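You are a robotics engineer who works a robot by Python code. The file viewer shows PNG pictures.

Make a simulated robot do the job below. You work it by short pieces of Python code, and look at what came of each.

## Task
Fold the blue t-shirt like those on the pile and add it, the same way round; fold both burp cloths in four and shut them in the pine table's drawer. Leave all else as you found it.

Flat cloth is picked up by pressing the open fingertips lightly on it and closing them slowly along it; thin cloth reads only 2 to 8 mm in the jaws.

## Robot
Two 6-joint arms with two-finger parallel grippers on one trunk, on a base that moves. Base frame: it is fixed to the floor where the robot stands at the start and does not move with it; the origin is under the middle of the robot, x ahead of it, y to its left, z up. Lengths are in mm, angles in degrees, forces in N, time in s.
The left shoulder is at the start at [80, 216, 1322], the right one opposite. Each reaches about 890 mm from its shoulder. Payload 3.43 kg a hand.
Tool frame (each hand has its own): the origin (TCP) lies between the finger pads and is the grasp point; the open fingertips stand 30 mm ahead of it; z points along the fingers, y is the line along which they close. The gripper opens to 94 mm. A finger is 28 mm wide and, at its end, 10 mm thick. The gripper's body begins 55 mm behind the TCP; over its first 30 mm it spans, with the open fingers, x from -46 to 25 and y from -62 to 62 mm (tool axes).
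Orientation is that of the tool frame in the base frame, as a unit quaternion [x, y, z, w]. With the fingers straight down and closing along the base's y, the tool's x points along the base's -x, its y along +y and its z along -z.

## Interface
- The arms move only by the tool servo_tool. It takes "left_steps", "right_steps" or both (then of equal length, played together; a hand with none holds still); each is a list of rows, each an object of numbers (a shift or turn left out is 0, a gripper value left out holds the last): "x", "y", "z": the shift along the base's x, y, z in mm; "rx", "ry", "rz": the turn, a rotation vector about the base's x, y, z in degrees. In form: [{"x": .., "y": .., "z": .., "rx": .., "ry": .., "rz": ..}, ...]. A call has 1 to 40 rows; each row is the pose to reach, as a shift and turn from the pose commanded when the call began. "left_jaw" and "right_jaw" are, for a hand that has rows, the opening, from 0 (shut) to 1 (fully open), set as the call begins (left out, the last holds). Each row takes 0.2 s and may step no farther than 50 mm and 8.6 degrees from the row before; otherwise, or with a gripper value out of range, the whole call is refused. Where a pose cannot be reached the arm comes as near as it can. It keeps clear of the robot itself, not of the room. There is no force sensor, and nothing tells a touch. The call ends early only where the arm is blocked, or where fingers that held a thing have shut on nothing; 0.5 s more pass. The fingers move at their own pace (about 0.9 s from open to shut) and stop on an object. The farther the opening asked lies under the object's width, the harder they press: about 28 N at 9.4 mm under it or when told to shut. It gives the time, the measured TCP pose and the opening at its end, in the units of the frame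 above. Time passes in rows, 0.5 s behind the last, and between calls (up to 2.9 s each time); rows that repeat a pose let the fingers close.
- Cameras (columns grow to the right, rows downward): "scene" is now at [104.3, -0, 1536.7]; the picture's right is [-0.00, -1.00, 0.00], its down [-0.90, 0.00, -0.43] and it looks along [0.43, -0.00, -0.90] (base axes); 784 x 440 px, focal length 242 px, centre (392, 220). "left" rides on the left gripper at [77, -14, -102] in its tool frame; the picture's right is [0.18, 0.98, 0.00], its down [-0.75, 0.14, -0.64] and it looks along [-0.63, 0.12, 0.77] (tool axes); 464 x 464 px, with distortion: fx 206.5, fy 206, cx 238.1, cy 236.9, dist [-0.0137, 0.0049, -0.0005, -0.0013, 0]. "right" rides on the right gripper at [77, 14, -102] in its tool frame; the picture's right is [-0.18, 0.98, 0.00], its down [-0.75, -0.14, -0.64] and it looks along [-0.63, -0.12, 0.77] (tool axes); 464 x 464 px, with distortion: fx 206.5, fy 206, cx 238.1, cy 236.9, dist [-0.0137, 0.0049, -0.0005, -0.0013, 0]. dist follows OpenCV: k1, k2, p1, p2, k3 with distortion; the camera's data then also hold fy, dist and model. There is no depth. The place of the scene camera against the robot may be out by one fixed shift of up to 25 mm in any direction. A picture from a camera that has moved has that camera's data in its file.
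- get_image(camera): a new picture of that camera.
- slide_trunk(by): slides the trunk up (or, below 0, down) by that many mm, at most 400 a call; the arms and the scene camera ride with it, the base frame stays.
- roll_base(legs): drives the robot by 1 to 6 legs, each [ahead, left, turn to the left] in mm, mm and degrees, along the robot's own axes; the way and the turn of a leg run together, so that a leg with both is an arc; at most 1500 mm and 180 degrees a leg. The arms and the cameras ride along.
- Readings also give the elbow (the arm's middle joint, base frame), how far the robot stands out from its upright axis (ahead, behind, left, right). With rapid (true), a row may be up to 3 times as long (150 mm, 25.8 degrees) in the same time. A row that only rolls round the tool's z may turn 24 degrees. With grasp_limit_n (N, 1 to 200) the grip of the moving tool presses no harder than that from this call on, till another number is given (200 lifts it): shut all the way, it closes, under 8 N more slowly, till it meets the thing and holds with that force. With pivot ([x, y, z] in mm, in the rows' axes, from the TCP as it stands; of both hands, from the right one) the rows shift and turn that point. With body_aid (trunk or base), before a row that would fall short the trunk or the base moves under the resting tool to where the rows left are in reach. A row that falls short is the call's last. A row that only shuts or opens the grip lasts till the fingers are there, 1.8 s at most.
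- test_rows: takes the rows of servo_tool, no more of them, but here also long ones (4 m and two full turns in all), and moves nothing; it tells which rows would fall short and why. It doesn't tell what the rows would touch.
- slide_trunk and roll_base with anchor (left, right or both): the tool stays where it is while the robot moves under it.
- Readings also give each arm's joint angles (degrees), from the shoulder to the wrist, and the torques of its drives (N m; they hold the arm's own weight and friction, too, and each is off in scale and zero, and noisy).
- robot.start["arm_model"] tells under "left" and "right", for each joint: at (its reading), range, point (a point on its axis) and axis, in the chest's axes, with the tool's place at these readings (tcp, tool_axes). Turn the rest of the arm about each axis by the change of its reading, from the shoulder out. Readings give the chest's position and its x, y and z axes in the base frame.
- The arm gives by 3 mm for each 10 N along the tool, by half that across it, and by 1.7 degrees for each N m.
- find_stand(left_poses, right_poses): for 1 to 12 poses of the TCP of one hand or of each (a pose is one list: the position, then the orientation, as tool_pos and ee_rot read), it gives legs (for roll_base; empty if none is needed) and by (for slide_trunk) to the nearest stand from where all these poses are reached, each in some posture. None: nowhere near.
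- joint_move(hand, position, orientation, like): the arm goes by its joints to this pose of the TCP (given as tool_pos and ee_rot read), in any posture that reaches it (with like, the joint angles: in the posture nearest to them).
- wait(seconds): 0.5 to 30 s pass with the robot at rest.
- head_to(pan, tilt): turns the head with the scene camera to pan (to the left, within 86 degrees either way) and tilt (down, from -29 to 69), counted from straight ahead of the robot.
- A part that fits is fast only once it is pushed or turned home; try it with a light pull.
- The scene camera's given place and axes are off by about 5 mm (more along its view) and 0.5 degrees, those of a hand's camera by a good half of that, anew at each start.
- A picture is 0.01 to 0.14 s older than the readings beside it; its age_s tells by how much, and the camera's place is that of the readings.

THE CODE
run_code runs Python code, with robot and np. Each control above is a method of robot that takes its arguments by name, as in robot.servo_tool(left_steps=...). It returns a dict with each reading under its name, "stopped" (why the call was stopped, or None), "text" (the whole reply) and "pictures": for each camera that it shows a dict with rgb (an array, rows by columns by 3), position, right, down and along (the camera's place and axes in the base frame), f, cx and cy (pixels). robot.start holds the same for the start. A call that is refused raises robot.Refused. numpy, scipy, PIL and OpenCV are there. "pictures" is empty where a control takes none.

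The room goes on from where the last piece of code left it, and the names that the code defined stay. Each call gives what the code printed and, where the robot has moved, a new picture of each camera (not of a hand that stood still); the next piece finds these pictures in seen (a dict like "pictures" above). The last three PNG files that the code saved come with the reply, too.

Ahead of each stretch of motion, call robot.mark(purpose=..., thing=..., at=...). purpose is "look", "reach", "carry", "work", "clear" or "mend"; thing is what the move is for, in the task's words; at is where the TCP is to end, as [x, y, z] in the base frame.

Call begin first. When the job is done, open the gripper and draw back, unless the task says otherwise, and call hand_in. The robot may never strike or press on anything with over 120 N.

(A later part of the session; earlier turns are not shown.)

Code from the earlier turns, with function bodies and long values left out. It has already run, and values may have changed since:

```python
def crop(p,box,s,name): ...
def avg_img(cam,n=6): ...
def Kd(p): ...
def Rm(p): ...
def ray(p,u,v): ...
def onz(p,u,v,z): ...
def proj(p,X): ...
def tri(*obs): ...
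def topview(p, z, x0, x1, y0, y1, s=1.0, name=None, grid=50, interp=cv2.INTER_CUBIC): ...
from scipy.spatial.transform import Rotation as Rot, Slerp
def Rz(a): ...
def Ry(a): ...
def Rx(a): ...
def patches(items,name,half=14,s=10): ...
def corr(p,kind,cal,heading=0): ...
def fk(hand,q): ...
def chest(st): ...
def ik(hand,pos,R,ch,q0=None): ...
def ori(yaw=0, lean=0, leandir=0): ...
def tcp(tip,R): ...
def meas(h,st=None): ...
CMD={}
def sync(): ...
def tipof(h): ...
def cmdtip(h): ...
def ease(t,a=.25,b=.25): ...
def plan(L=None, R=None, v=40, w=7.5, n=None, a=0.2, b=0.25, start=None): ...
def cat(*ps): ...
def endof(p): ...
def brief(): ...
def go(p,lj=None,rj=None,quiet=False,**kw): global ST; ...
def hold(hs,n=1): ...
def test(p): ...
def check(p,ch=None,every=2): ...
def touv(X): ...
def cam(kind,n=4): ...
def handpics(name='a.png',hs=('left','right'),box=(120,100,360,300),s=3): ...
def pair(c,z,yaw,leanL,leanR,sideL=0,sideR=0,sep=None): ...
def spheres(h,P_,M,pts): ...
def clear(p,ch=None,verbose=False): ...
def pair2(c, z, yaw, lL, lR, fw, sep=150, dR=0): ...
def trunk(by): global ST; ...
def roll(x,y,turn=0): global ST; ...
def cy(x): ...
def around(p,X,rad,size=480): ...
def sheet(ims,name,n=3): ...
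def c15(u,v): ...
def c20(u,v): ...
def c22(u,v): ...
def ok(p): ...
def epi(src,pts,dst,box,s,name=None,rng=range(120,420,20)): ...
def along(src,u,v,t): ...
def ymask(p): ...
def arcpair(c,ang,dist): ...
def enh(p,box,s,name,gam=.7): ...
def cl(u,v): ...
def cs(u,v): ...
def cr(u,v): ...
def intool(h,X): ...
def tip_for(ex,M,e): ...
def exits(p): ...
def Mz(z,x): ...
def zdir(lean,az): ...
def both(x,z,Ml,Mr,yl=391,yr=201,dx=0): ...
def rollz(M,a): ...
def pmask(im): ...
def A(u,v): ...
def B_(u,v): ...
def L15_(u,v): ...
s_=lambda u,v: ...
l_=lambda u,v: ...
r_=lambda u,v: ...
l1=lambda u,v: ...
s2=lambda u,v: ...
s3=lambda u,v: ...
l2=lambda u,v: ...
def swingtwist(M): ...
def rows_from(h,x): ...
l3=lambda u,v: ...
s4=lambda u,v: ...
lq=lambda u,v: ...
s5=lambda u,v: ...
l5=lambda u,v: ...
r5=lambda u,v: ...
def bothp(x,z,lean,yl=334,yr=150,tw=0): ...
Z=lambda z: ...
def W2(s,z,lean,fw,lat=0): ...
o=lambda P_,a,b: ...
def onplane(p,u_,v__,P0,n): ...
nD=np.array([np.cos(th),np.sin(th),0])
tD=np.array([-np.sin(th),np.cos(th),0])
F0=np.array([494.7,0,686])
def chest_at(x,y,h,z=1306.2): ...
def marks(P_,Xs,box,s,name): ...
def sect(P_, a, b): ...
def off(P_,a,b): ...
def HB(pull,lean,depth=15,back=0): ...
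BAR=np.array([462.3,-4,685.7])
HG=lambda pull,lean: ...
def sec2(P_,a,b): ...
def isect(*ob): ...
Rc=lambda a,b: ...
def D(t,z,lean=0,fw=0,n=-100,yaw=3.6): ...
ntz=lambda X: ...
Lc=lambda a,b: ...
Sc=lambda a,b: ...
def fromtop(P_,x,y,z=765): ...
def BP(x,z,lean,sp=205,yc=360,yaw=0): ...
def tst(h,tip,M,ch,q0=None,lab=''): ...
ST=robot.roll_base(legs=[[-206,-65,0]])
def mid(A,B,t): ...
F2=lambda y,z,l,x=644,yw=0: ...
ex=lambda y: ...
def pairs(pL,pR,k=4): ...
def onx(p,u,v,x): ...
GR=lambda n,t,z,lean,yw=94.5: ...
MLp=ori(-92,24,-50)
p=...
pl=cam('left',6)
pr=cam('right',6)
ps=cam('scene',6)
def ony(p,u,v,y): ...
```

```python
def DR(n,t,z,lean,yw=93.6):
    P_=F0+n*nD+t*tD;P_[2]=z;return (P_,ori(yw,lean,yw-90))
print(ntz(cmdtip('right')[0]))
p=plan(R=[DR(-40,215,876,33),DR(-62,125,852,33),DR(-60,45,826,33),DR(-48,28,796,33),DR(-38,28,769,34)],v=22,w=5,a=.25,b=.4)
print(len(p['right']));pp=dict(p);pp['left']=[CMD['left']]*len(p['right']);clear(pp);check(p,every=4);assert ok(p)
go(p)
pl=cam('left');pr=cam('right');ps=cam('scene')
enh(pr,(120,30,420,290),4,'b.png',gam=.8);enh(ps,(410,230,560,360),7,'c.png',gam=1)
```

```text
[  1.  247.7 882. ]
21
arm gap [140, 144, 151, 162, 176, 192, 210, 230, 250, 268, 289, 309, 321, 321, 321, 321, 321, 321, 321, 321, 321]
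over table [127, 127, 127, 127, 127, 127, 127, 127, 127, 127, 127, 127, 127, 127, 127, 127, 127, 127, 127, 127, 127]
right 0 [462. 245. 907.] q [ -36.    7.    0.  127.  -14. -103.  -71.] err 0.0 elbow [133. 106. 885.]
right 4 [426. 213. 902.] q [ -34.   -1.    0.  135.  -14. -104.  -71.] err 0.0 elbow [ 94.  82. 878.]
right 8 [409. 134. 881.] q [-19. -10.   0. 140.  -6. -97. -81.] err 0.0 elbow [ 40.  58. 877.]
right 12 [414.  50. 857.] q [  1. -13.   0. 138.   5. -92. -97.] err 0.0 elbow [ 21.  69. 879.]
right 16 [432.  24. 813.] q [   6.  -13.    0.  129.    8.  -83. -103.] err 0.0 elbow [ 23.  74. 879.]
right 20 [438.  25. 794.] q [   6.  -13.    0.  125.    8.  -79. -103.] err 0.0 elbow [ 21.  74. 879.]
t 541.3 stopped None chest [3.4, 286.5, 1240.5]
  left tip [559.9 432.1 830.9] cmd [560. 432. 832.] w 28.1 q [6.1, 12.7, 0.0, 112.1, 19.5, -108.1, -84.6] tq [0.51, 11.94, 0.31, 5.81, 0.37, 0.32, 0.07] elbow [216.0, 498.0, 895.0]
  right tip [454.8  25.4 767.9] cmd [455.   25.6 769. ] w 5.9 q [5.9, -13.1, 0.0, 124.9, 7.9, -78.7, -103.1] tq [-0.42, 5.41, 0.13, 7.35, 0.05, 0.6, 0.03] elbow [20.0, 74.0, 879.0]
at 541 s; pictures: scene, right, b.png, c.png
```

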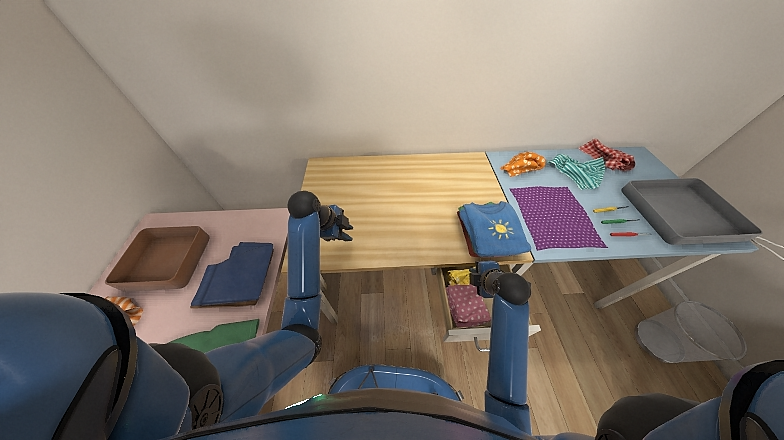

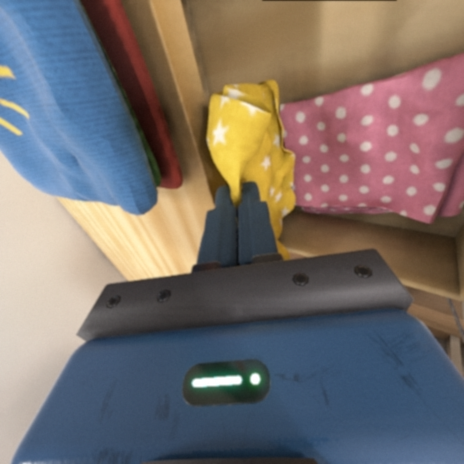

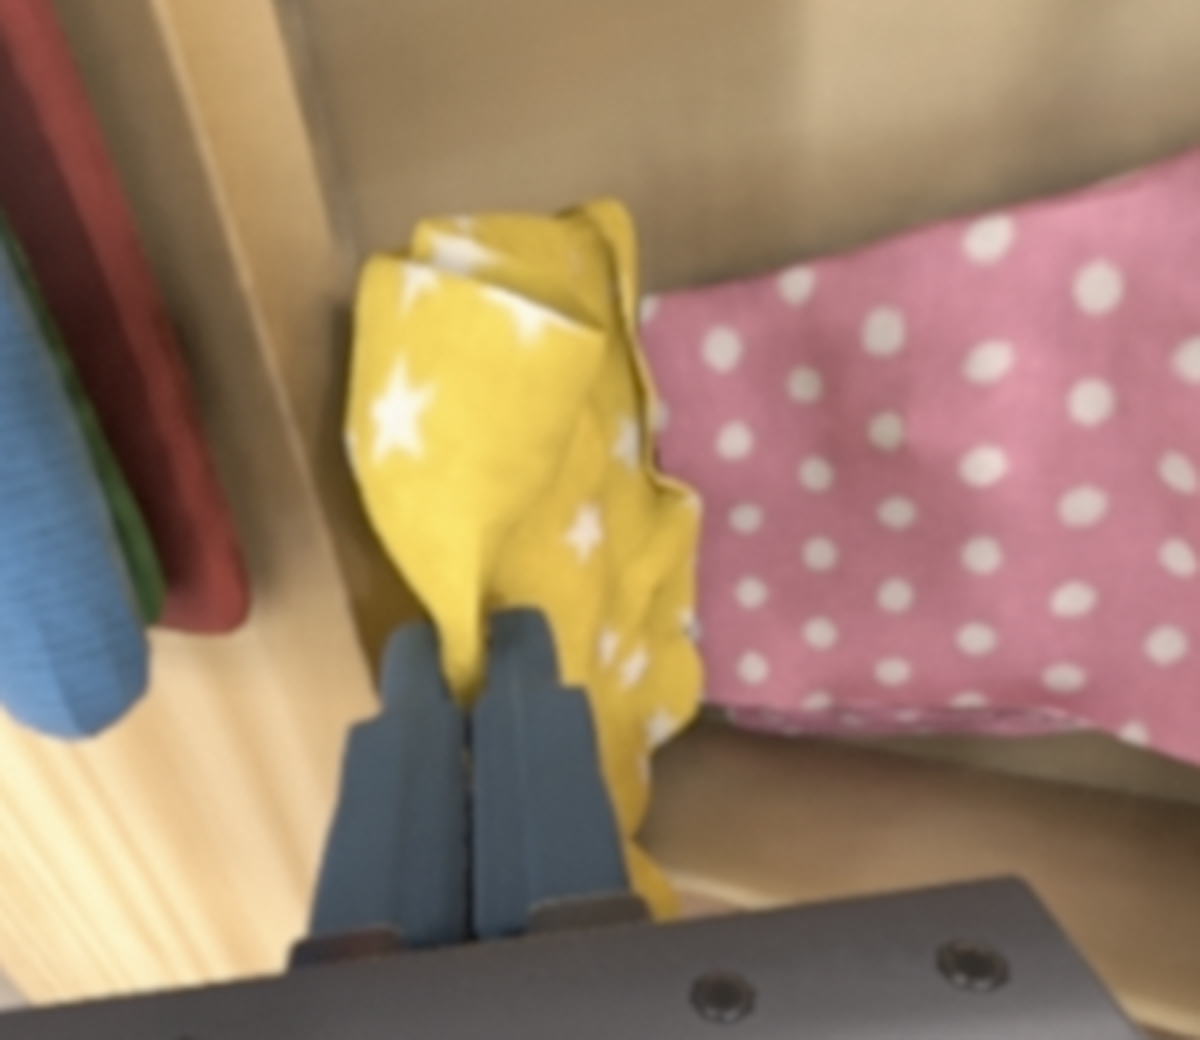

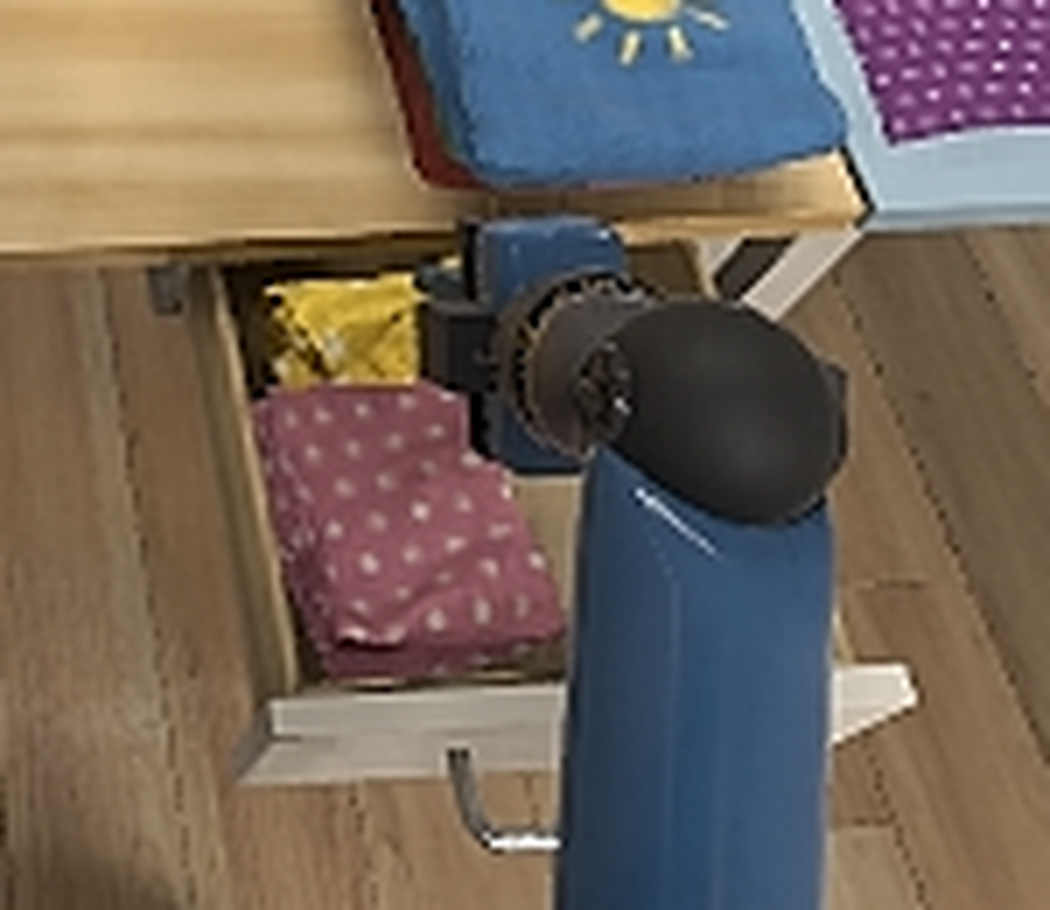

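```python
p=plan(R=[DR(-41,28,757,35),DR(-59,28,746,34),DR(-84,28,728,29),DR(-107,28,703,21),DR(-123,28,677,12)],v=12,w=4,a=.2,b=.3)
print(len(p['right']));check(p,every=4);assert ok(p)
go(p)
pr=cam('right');ps=cam('scene')
enh(pr,(60,20,400,290),4,'b.png',gam=.8);enh(ps,(410,230,560,360),7,'c.png',gam=1);topview(pr,668,290,530,-90,150,4,'a.png',grid=20)
```

```text
15
right 0 [438.  24. 792.] q [   6.  -13.    0.  125.    8.  -78. -103.] err 0.0 elbow [ 19.  74. 879.]
right 4 [412.  23. 768.] q [   7.  -18.    0.  124.    9.  -75. -105.] err 0.0 elbow [ -7.  80. 884.]
right 8 [382.  21. 740.] q [   7.  -18.    0.  123.    6.  -81. -105.] err 0.0 elbow [-11.  81. 885.]
right 12 [366.  20. 711.] q [   6.  -16.    0.  117.    3.  -89. -104.] err 0.0 elbow [  5.  77. 882.]
right 14 [364.  20. 706.] q [   6.  -15.    0.  116.    3.  -90. -104.] err 0.0 elbow [  8.  76. 881.]
t 544.7 stopped None chest [3.5, 286.5, 1240.5]
  left tip [560.  432.1 830.9] cmd [560. 432. 832.] w 28.1 q [6.1, 12.7, 0.0, 112.1, 19.5, -108.1, -84.6] tq [0.39, 11.87, 0.65, 5.58, 0.33, 0.33, 0.0] elbow [216.0, 498.0, 895.0]
  right tip [370.1  20.  676.5] cmd [370.2  20.2 677. ] w 5.9 q [6.1, -15.3, 0.0, 116.4, 3.0, -89.2, -103.8] tq [-0.37, 4.69, 0.1, 6.94, -0.07, 0.04, 0.03] elbow [7.0, 76.0, 881.0]
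at 545 s; pictures: scene, right, b.png, c.png, a.png
```

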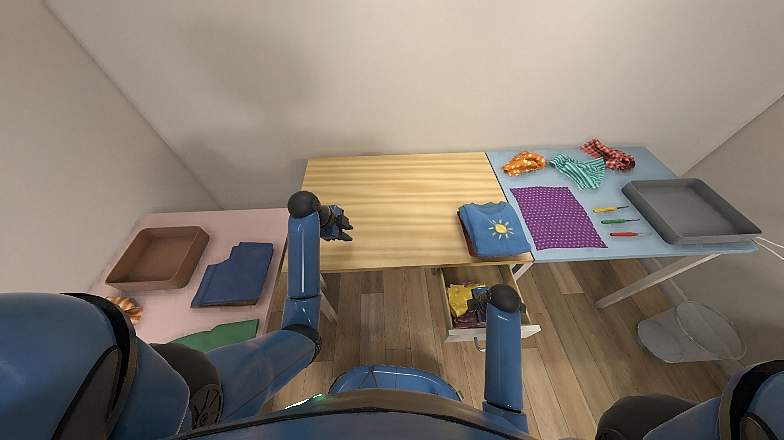

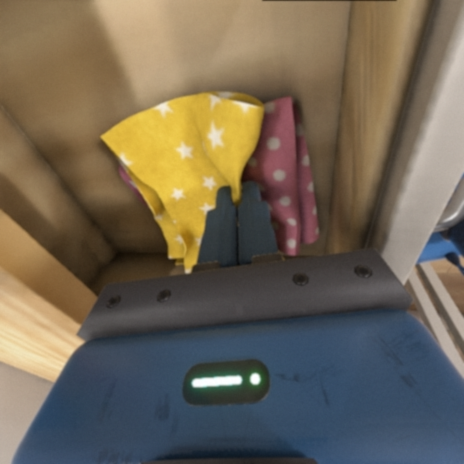

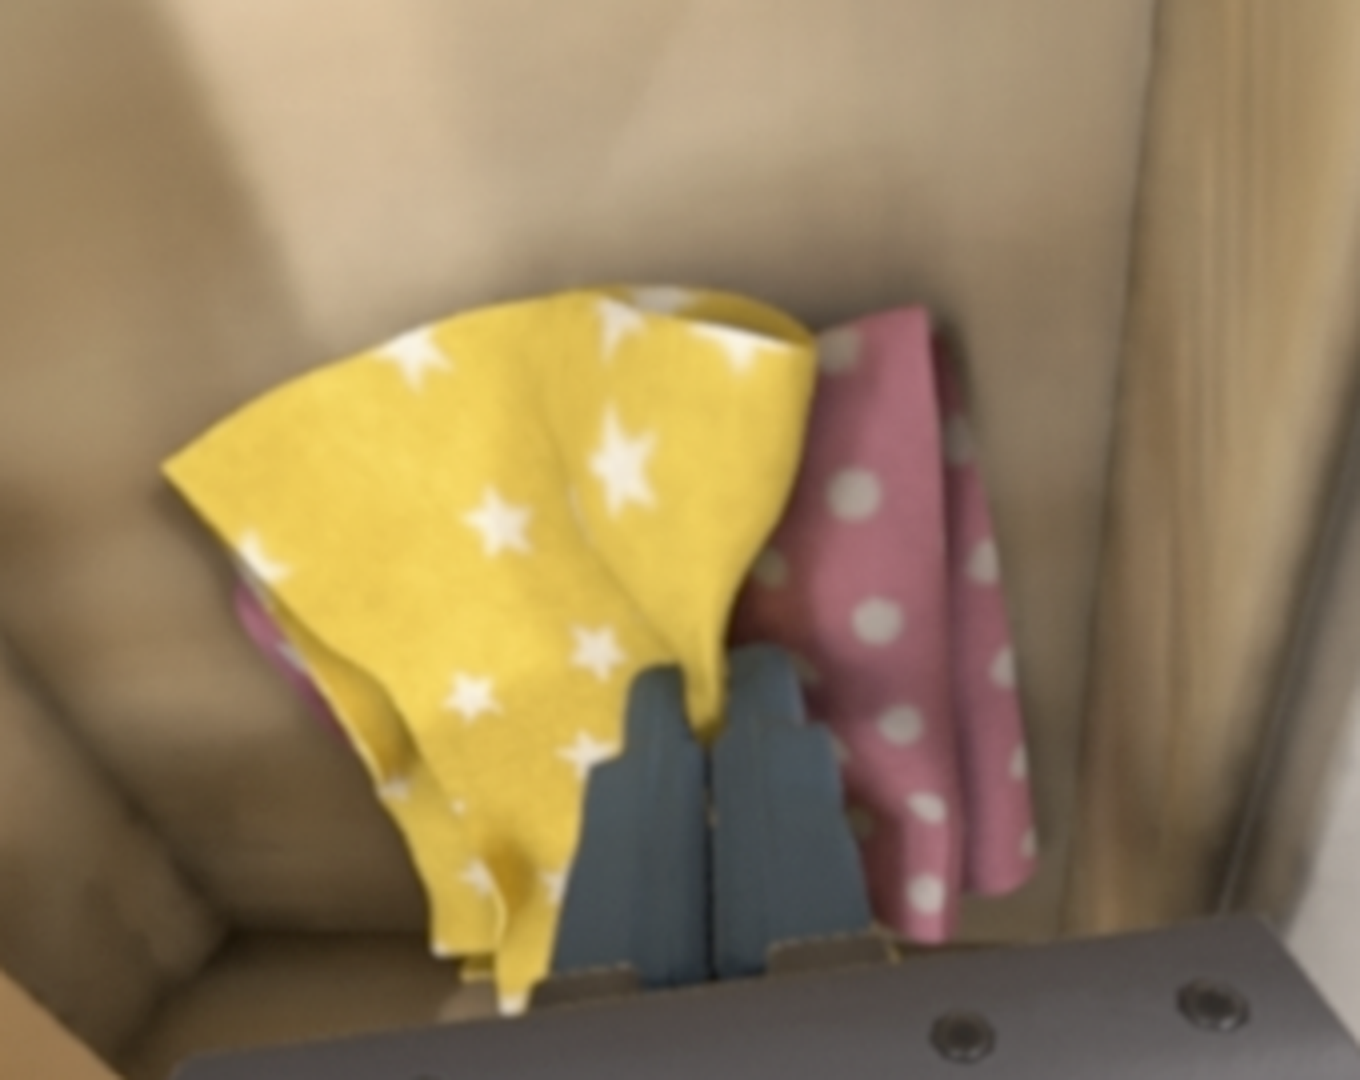

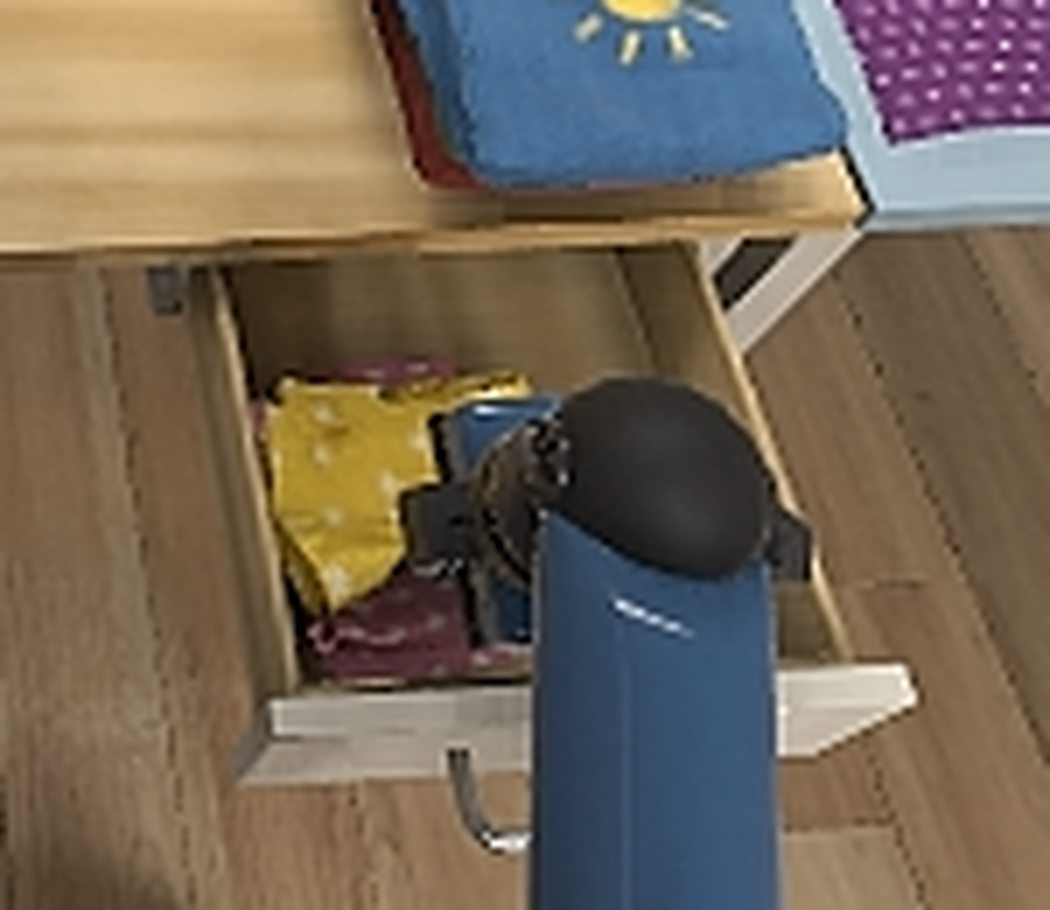

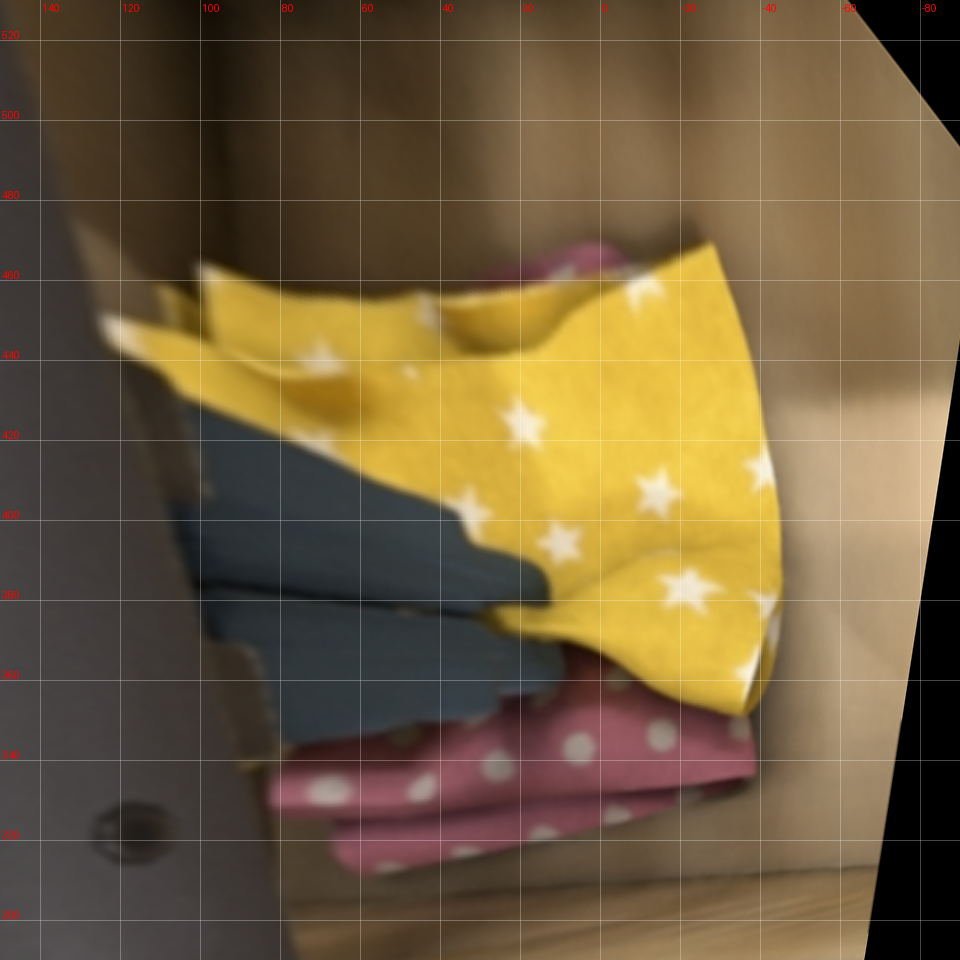

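```python
p2=plan(R=[DR(-130,28,677,8),DR(-143,28,676.5,1),DR(-145,28,695,1),DR(-138,26,745,4),DR(-138,24,768,6)],v=12,w=4,a=.15,b=.2)
p=cat(hold(['right'],2),p2)
print(len(p['right']));check(p,every=4);assert ok(p)
robot.mark(purpose='clear',thing='folded yellow burp cloth',at=[float(x) for x in p['right'][-1][0]])
go(p,rj=24)
pr=cam('right');ps=cam('scene')
enh(pr,(80,40,380,290),4,'b.png',gam=.8);enh(ps,(410,230,560,360),7,'c.png',gam=1);topview(pr,668,290,530,-90,150,4,'a.png',grid=20)
```

```text
15
right 0 [364.  20. 706.] q [   6.  -15.    0.  116.    3.  -90. -104.] err 0.0 elbow [  8.  76. 881.]
right 4 [353.  19. 707.] q [   5.  -12.    0.  115.    1.  -98. -103.] err 0.0 elbow [ 24.  72. 879.]
right 8 [349.  18. 744.] q [   5.  -11.    0.  120.    1. -107. -103.] err 0.0 elbow [ 34.  71. 878.]
right 12 [353.  16. 789.] q [   6.  -10.    0.  128.    1. -113. -104.] err 0.0 elbow [ 41.  70. 877.]
right 14 [352.  15. 798.] q [   6.  -10.    0.  129.    2. -114. -104.] err 0.0 elbow [ 42.  70. 877.]
t 548.6 stopped None chest [3.3, 286.6, 1240.5]
  left tip [559.9 432.2 830.9] cmd [560. 432. 832.] w 28.1 q [6.1, 12.7, 0.0, 112.1, 19.5, -108.1, -84.6] tq [0.53, 11.42, 1.21, 5.22, 0.33, 0.28, 0.04] elbow [216.0, 498.0, 895.0]
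  right tip [355.1  14.7 767.7] cmd [355.5  15.3 768. ] w 23.8 q [6.4, -9.7, 0.0, 129.2, 1.5, -113.8, -103.6] tq [-0.5, 5.93, 0.23, 6.53, -0.05, -0.01, 0.03] elbow [42.0, 70.0, 877.0]
at 549 s; pictures: scene, right, b.png, c.png, a.png
```

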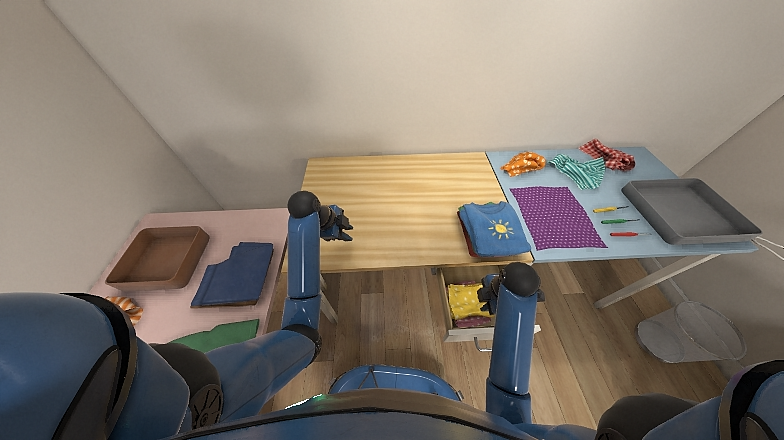

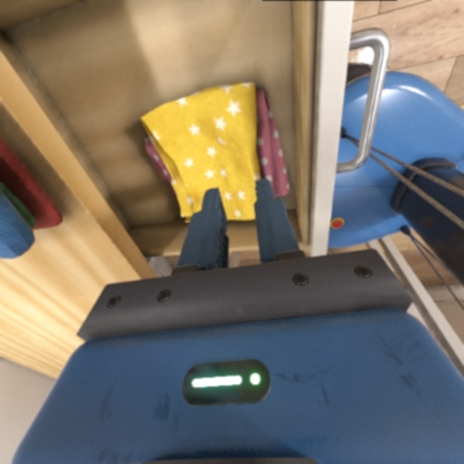

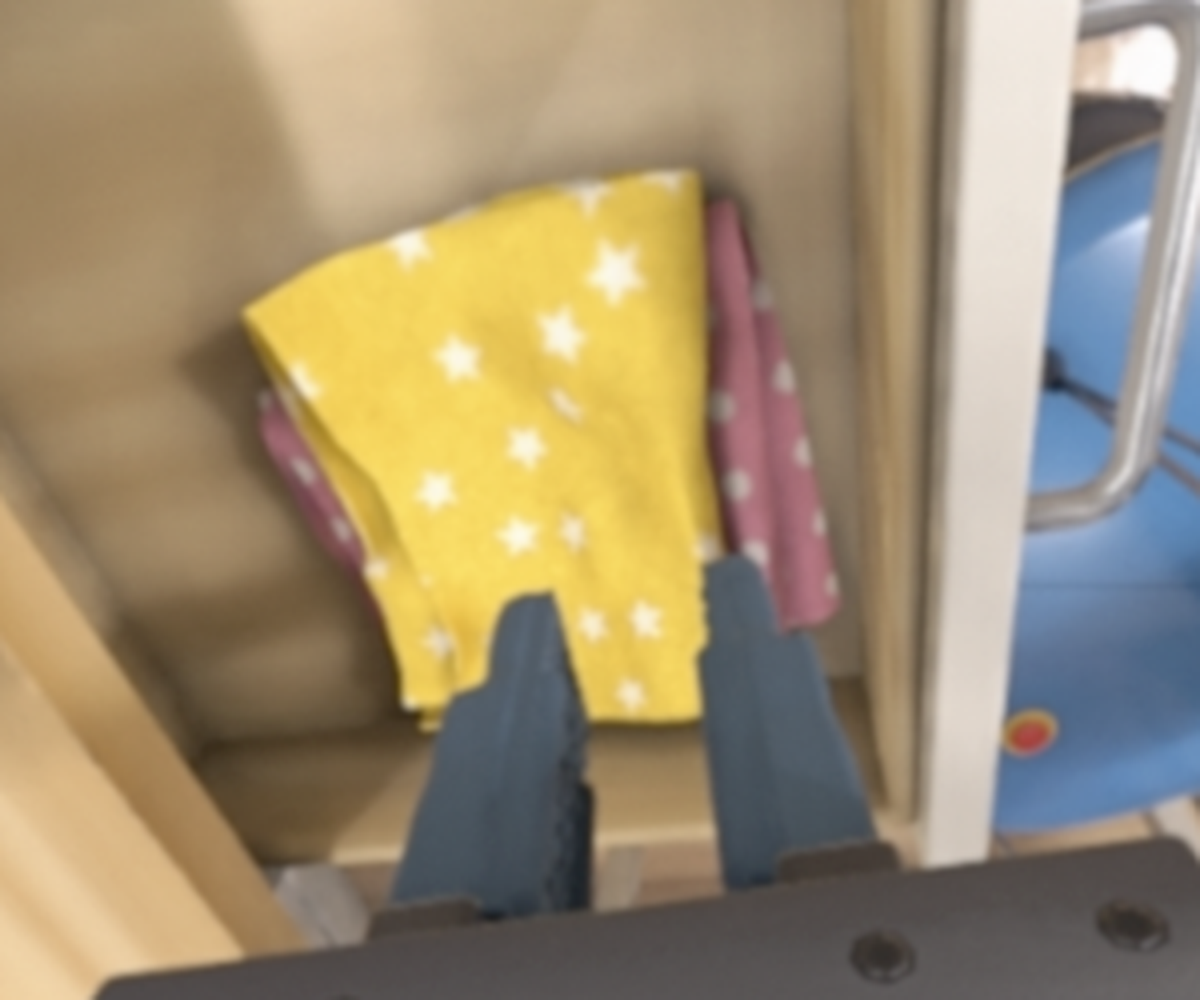

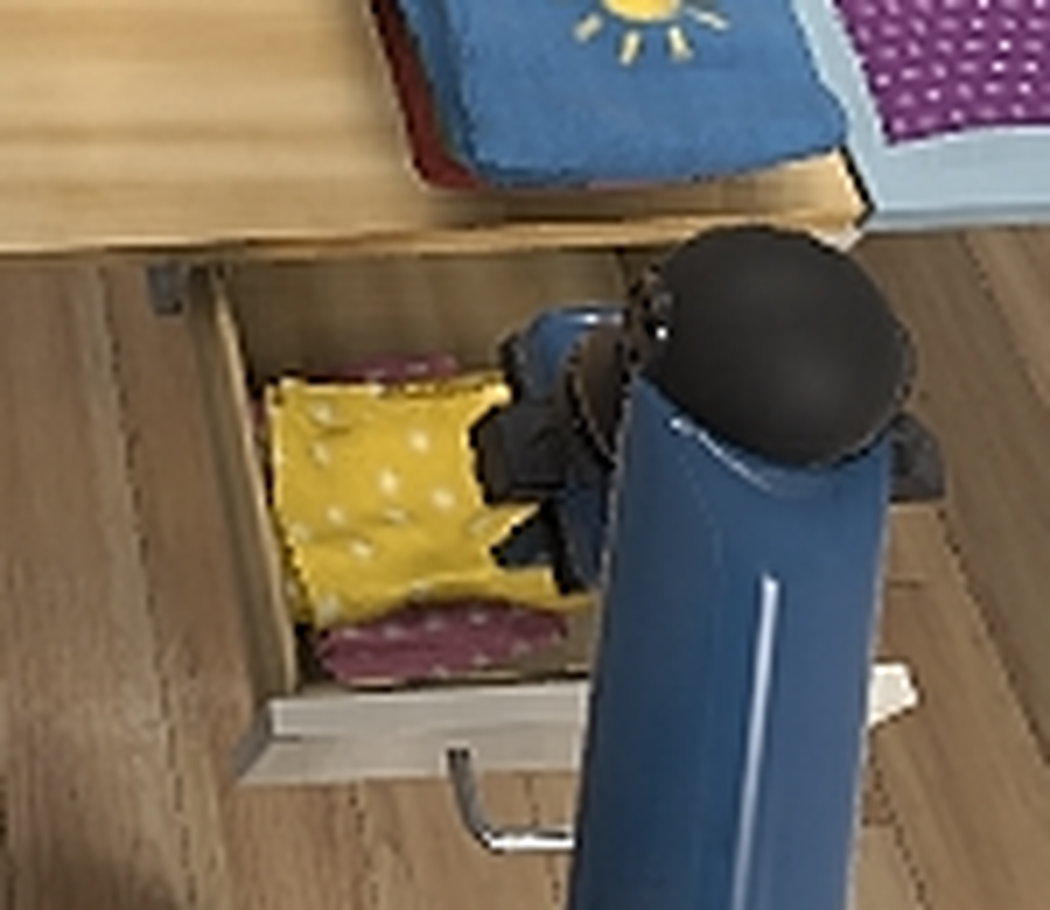

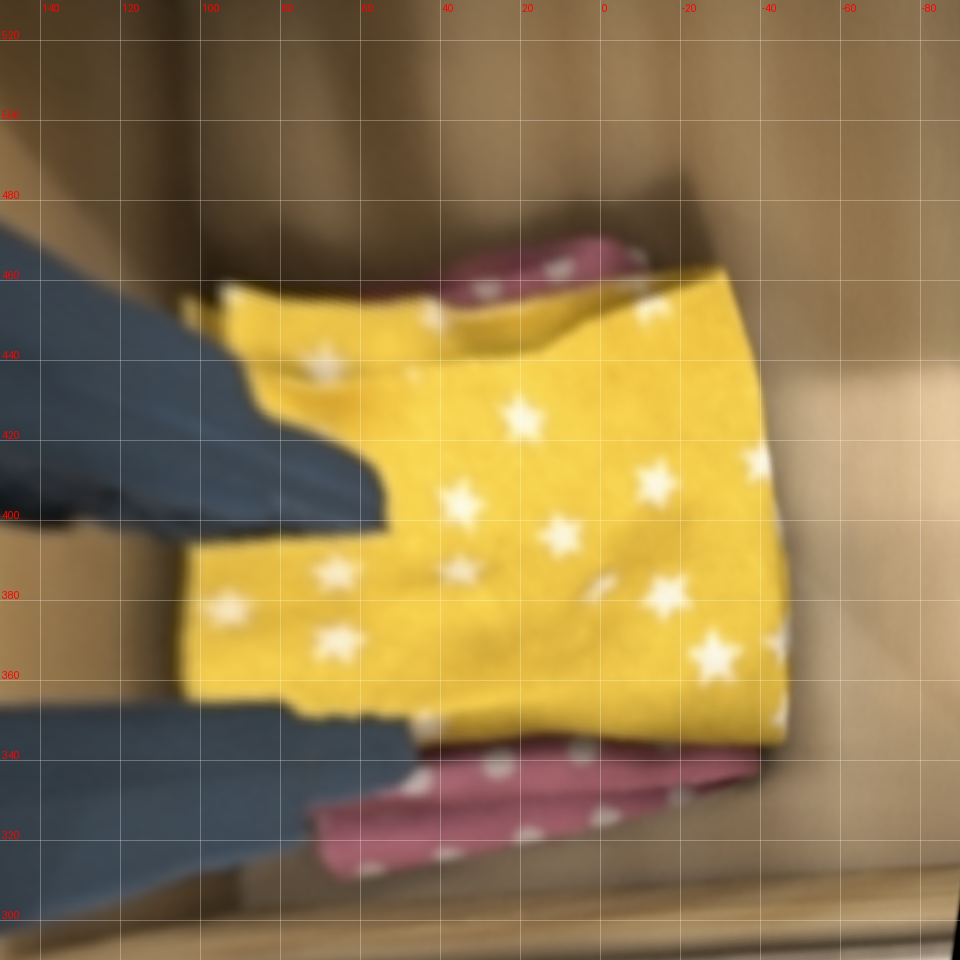

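```python
pr=cam('right',6);ps=cam('scene',6)
r_=lambda a,b:(pr,80+a/4-.5,40+b/4-.5);s_=lambda a,b:(ps,410+a/7-.5,230+b/7-.5)
for a,b in[((437,642),(320,413)),((435,489),(418,438)),((517,535),(387,481)),((525,445),(443,497)),((572,530),(397,516)),((592,623),(336,515)),((645,620),(357,548)),((630,693),(297,533)),((565,405),(482,530))]:
    X,e=tri(r_(*a),s_(*b));print(ntz(X),e)
# handle
for uv in[(381,50),(374,95),(366,140)]: print('bar',ntz(onz(pr,*uv,685.7)))
for uv in[(365,37),(348,168)]: print('posts',ntz(onz(pr,*uv,685.7)))
for uv in[(352,10),(340,130),(328,240)]: print('front top outer',ntz(onz(pr,*uv,735)))
print('BAR shut',ntz(BAR))
enh(pr,(130,70,300,235),7,'a.png',gam=1.15)
```

```text
[-52.6  68.9 673.5] [1.0, 1.0]
[-67.4  22.3 670.5] [1.7, 1.7]
[-86.   41.  665.8] [1.3, 1.3]
[-95.7  15.8 666.5] [1.5, 1.5]
[-103.8   40.9  668.3] [1.1, 1.1]
[-102.9   70.9  670.3] [1.5, 1.5]
[-121.7   66.9  679.7] [1.3, 1.3]
[-112.1   93.3  677.7] [0.8, 0.8]
[-113.6    4.6  676.3] [0.4, 0.4]
bar [-247.7  -39.9  685.7]
bar [-248.7  -12.1  685.7]
bar [-249.2   22.9  685.7]
posts [-235.3  -49.3  685.7]
posts [-237.1   48.   685.7]
front top outer [-210.6  -61.5  735. ]
front top outer [-211.3   -3.8  735. ]
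front top outer [-211.7   98.9  735. ]
BAR shut [-32.6  -2.  685.7]
at 549 s; pictures: a.png
```

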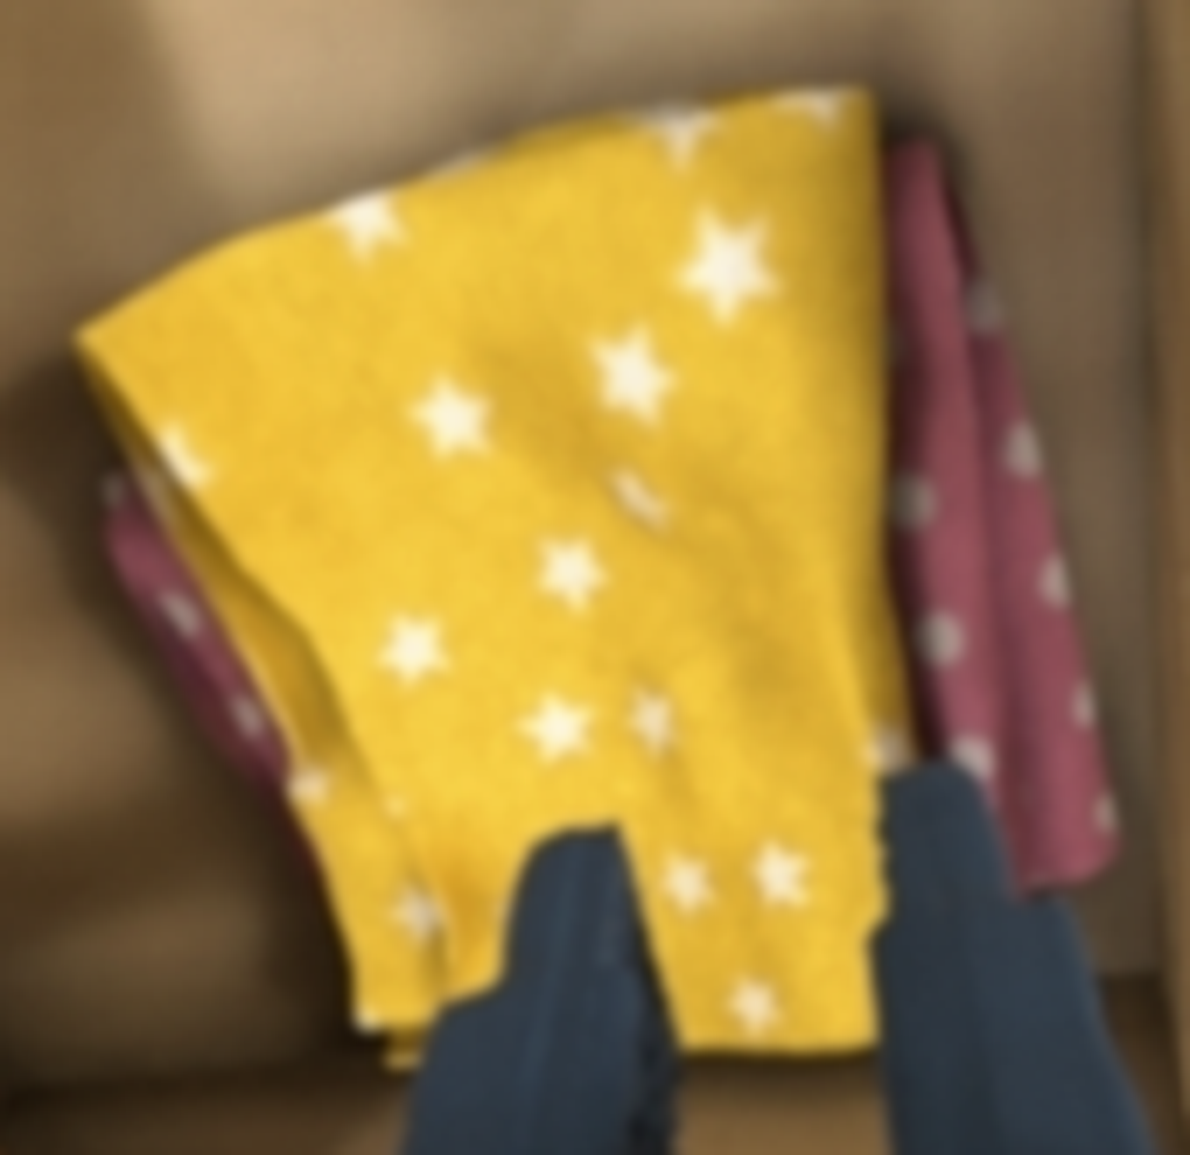

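```python
ps=cam('scene',12)
enh(ps,(440,275,505,335),16,'a.png',gam=1.2)
o,r=ray(pr,80+707/4-.5,40+547/4-.5)
pts=[o+r*(z-o[2])/r[2] for z in(660,670,680,690,700)]
print([ntz(x) for x in pts])
o,r=ray(pr,80+697/4-.5,40+174/4-.5)
pts2=[o+r*(z-o[2])/r[2] for z in(660,670,680,690,700)]
marks(ps,pts+pts2,(440,275,505,335),16,'b.png')
```

```text
[array([-142.3,   55.3,  660. ]), array([-143.3,   50.8,  670. ]), array([-144.2,   46.3,  680. ]), array([-145.2,   41.8,  690. ]), array([-146.1,   37.3,  700. ])]
at 549 s; pictures: a.png, b.png
```

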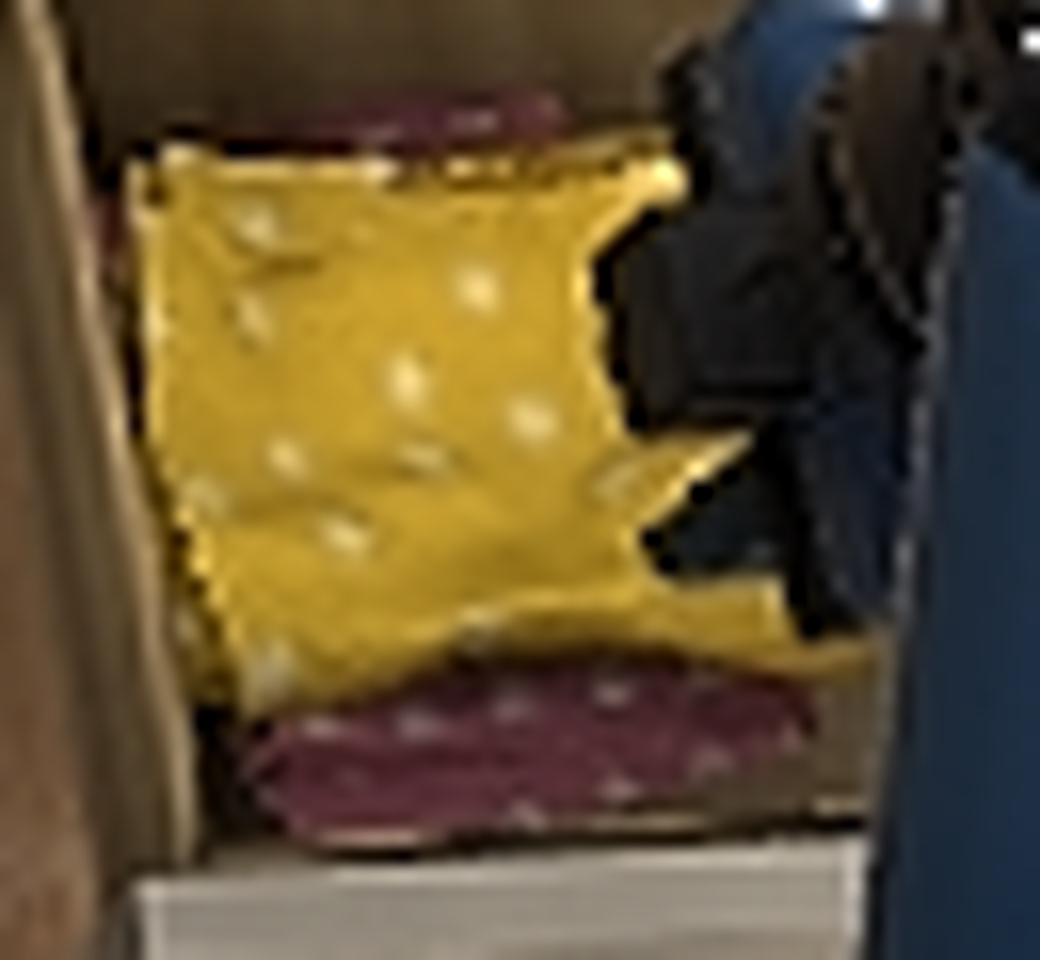

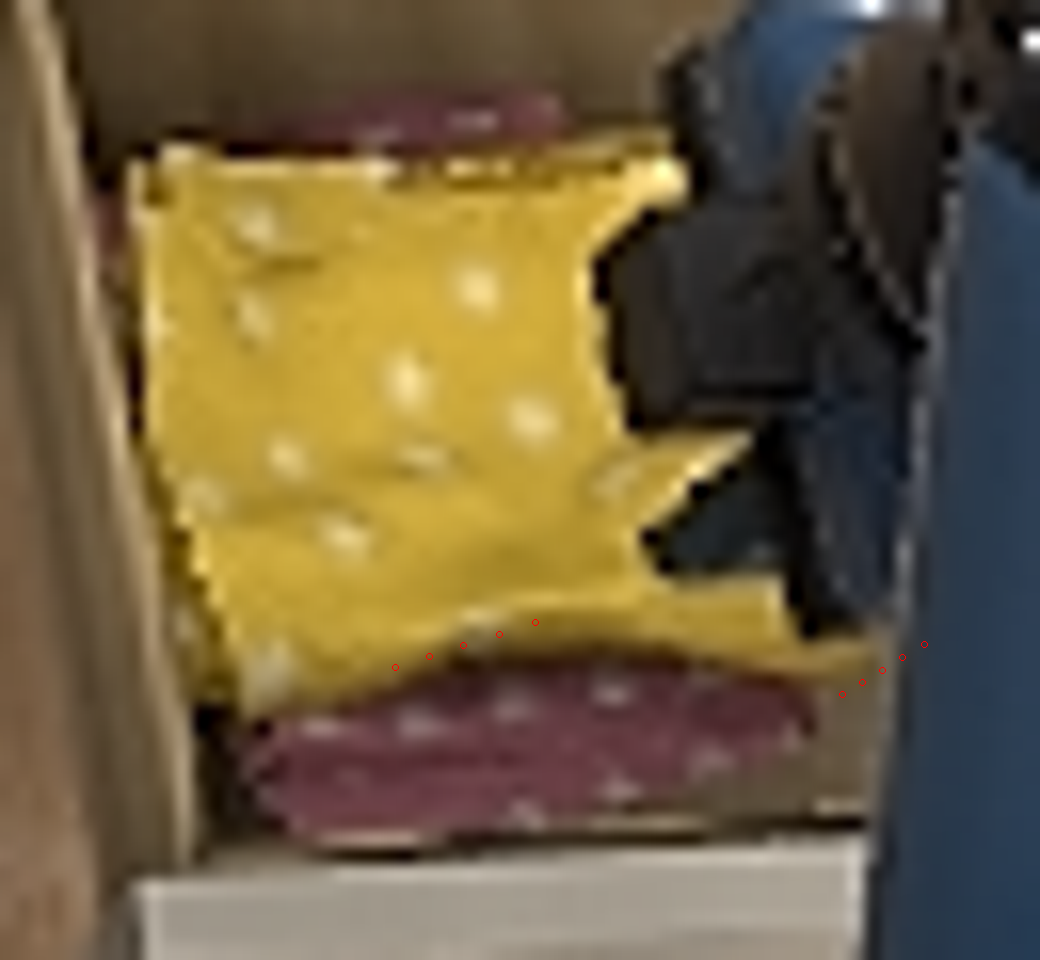

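```python
def trow(h,poses):
    r=robot.test_rows(**{h+'_steps':rows_from(h,[(tcp(*x),x[1]) for x in poses])});return r['text'][:700]
for t_,ln in[(0,6),(20,6),(25,12)]:
    poses=[DR(-200,t_,765,8),DR(-275,t_,755,8),DR(-272,t_,674,ln),DR(-150,t_,674,15),DR(-38,t_,674,26)]
    print(t_,ln,trow('right',poses))
for zc in(1240.5,1340):
    ch=chest_at(1.5,286.5,-4.9,zc)
    for x in [DR(-200,20,765,8),DR(-275,20,755,8),DR(-272,20,674,6),DR(-150,20,674,15),DR(-38,20,674,26)]: tst('right',*x,ch,lab=str(zc))
```

```text
0 6 right hand would fall short: row 2, 3, 4 (row 2: the arm would meet the robot's body; short by 49.0 mm and 0.0 degrees; another posture of the arm reaches the last pose; with body_aid the robot looks for a place from which the rows are in reach)
20 6 right hand would fall short: row 2, 3, 4 (row 2: the arm would meet the robot's body; short by 33.0 mm and 0.0 degrees; another posture of the arm reaches the last pose; with body_aid the robot looks for a place from which the rows are in reach)
25 12 right hand would fall short: row 2, 3, 4 (row 2: the arm would meet the robot's body; short by 27.0 mm and 0.0 degrees; another posture of the arm reaches the last pose; with body_aid the robot looks for a place from which the rows are in reach)
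1240.5 right [294.   7. 765.] q [  12.  -21.    0.  137.    3. -109. -109.] err 0.0 elbow [-27.  92. 889.] wrist [261.   5. 998.]
1240.5 right [219.   3. 755.] q [  23.  -35.    0.  143.    4. -102. -120.] err 0.0 elbow [-90. 146. 921.] wrist [186.   1. 988.]
1240.5 right [222.   3. 674.] q [  21.  -34.    0.  129.    3.  -89. -119.] err 0.0 elbow [-91. 139. 920.] wrist [197.   1. 908.]
1240.5 right [344.  11. 674.] q [  10.  -21.    0.  120.    5.  -85. -108.] err 0.0 elbow [-26.  89. 889.] wrist [283.   7. 901.]
1240.5 right [456.  18. 674.] q [   6.  -10.    0.  108.    6.  -73. -105.] err 0.0 elbow [ 38.  70. 877.] wrist [353.  11. 885.]
1340 right [294.   7. 765.] q [  12.  -24.    0.  121.    3.  -90. -110.] err 0.0 elbow [-45.  98. 994.] wrist [261.   5. 998.]
1340 right [219.   3. 755.] q [  23.  -35.    0.  126.    4.  -83. -122.] err 0.0 elbow [ -95.  149. 1024.] wrist [186.   1. 988.]
1340 right [222.   3. 674.] q [  21.  -31.    0.  109.    3.  -73. -120.] err 0.0 elbow [ -76.  132. 1011.] wrist [197.   1. 908.]
1340 right [344.  11. 674.] q [  10.  -19.    0.  100.    5.  -67. -110.] err 0.0 elbow [-15.  86. 985.] wrist [283.   7. 901.]
1340 right [456.  18. 674.] q [   6.   -8.    0.   88.    8.  -55. -107.] err 0.0 elbow [ 51.  67. 976.] wrist [353.  11. 885.]
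at 549 s; pictures: scene
```

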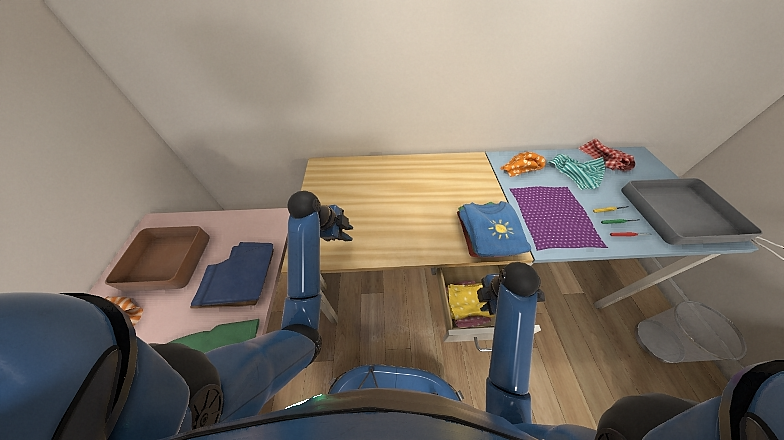

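```python
def MS(lean,side): return Rot.from_rotvec(-nD*np.radians(side)).as_matrix()@ori(93.6,lean,3.6)
print(MS(8,15)[:,2])
def PB(pull,lean,side,t=10,gap=0,up=0):
    M=MS(lean,side);a=M[:,2];u=M[:,1]*np.sign(M[:,1]@nD)
    B=BAR-pull*nD+(t+2)*tD
    return (B-(15.5+gap)*u+14*a+Z(up),M)
for side,t_ in[(12,10),(16,10),(20,10),(16,20)]:
    poses=[(DR(-200,22,765,8)[0],MS(8,side*.7)),PB(216,6,side,t_,9,80),PB(216,6,side,t_,8),PB(110,14,side*.7,t_),PB(-7,26,4,t_)]
    print(side,t_,trow('right',poses))
    for x in poses[1:3]: tst('right',*x,chest(ST))
```

```text
[ 0.2 -0.2 -1. ]
12 10 every row is in reach
 right [223. -10. 750.] q [   8.  -36.    0.  142.  -10.  -97. -109.] err 0.0 elbow [-112.  105.  925.] wrist [196.  36. 978.]
 right [224. -10. 670.] q [   8.  -36.    0.  128.  -10.  -83. -106.] err 0.0 elbow [-114.  105.  926.] wrist [197.  37. 898.]
16 10 every row is in reach
 right [223. -12. 750.] q [   2.  -37.    0.  142.  -15.  -96. -103.] err 0.0 elbow [-120.   85.  927.] wrist [195.  51. 975.]
 right [224. -11. 670.] q [   2.  -37.    0.  127.  -15.  -82. -100.] err 0.0 elbow [-120.   85.  928.] wrist [196.  51. 895.]
20 10 every row is in reach
 right [223. -13. 750.] q [ -5. -37.   0. 141. -20. -96. -98.] err 0.0 elbow [-123.   65.  929.] wrist [194.  66. 970.]
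 right [224. -13. 670.] q [ -5. -37.   0. 127. -20. -83. -93.] err 0.0 elbow [-122.   65.  929.] wrist [195.  66. 890.]
16 20 every row is in reach
 right [223.  -2. 750.] q [ -3. -37.   0. 142. -15. -97. -99.] err 0.0 elbow [-122.   71.  928.] wrist [194.  61. 975.]
 right [224.  -1. 670.] q [ -3. -37.   0. 127. -15. -83. -95.] err 0.0 elbow [-123.   71.  929.] wrist [195.  61. 895.]
at 549 s; pictures: scene
```

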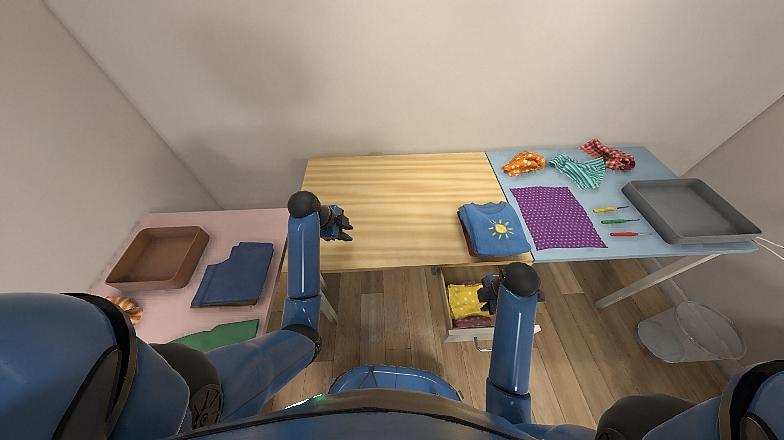

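```python
p1=plan(R=[DR(-133,27,720,3),DR(-132,28,695,1),DR(-137,28,672,0),DR(-138,28,656,0)],v=15,w=4,a=.2,b=.45)
p2=plan(R=[DR(-138,28,690,1),DR(-144,26,740,4),DR(-158,24,760,7)],v=22,w=4,a=.3,b=.3,start=endof(p1))
p1=cat(p1,{'right':[p1['right'][-1]]})
assert ok(cat(p1,p2))
robot.mark(purpose='work',thing='folded yellow burp cloth: pat its fold flat',at=[float(x) for x in p1['right'][-1][0]])
go(p1,rj=0)
robot.mark(purpose='clear',thing='folded yellow burp cloth',at=[float(x) for x in p2['right'][-1][0]])
go(p2)
pr=cam('right',6);ps=cam('scene',10)
enh(pr,(110,60,330,240),6,'b.png',gam=1);enh(ps,(440,275,505,335),16,'a.png',gam=1.2);topview(pr,668,290,530,-90,150,4,'c.png',grid=20)
```

```text
t 551.2 stopped None chest [3.3, 286.7, 1240.6]
  left tip [559.9 432.2 830.9] cmd [560. 432. 832.] w 28.1 q [6.1, 12.7, 0.0, 112.1, 19.5, -108.1, -84.6] tq [0.64, 11.63, 0.65, 5.96, 0.32, 0.33, 0.01] elbow [216.0, 498.0, 895.0]
  right tip [355.2  19.3 655.9] cmd [355.2  19.3 656. ] w 0.0 q [4.6, -10.2, 0.0, 109.3, 0.3, -98.7, -102.6] tq [-0.3, 5.92, 0.24, 6.75, -0.05, -0.06, 0.01] elbow [38.0, 70.0, 877.0]
t 553.1 stopped None chest [3.1, 286.6, 1240.5]
  left tip [559.7 432.2 831. ] cmd [560. 432. 832.] w 28.1 q [6.1, 12.7, 0.0, 112.1, 19.5, -108.1, -84.6] tq [0.51, 11.79, 0.46, 5.88, 0.32, 0.25, 0.07] elbow [216.0, 498.0, 895.0]
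  right tip [334.8  14.1 759.3] cmd [335.5  14.  760. ] w 0.0 q [7.6, -14.3, 0.0, 131.5, 1.8, -110.3, -104.8] tq [-0.35, 4.79, 0.12, 6.42, -0.05, 0.03, 0.03] elbow [13.0, 77.0, 880.0]
at 553 s; pictures: scene, right, b.png, a.png, c.png
```

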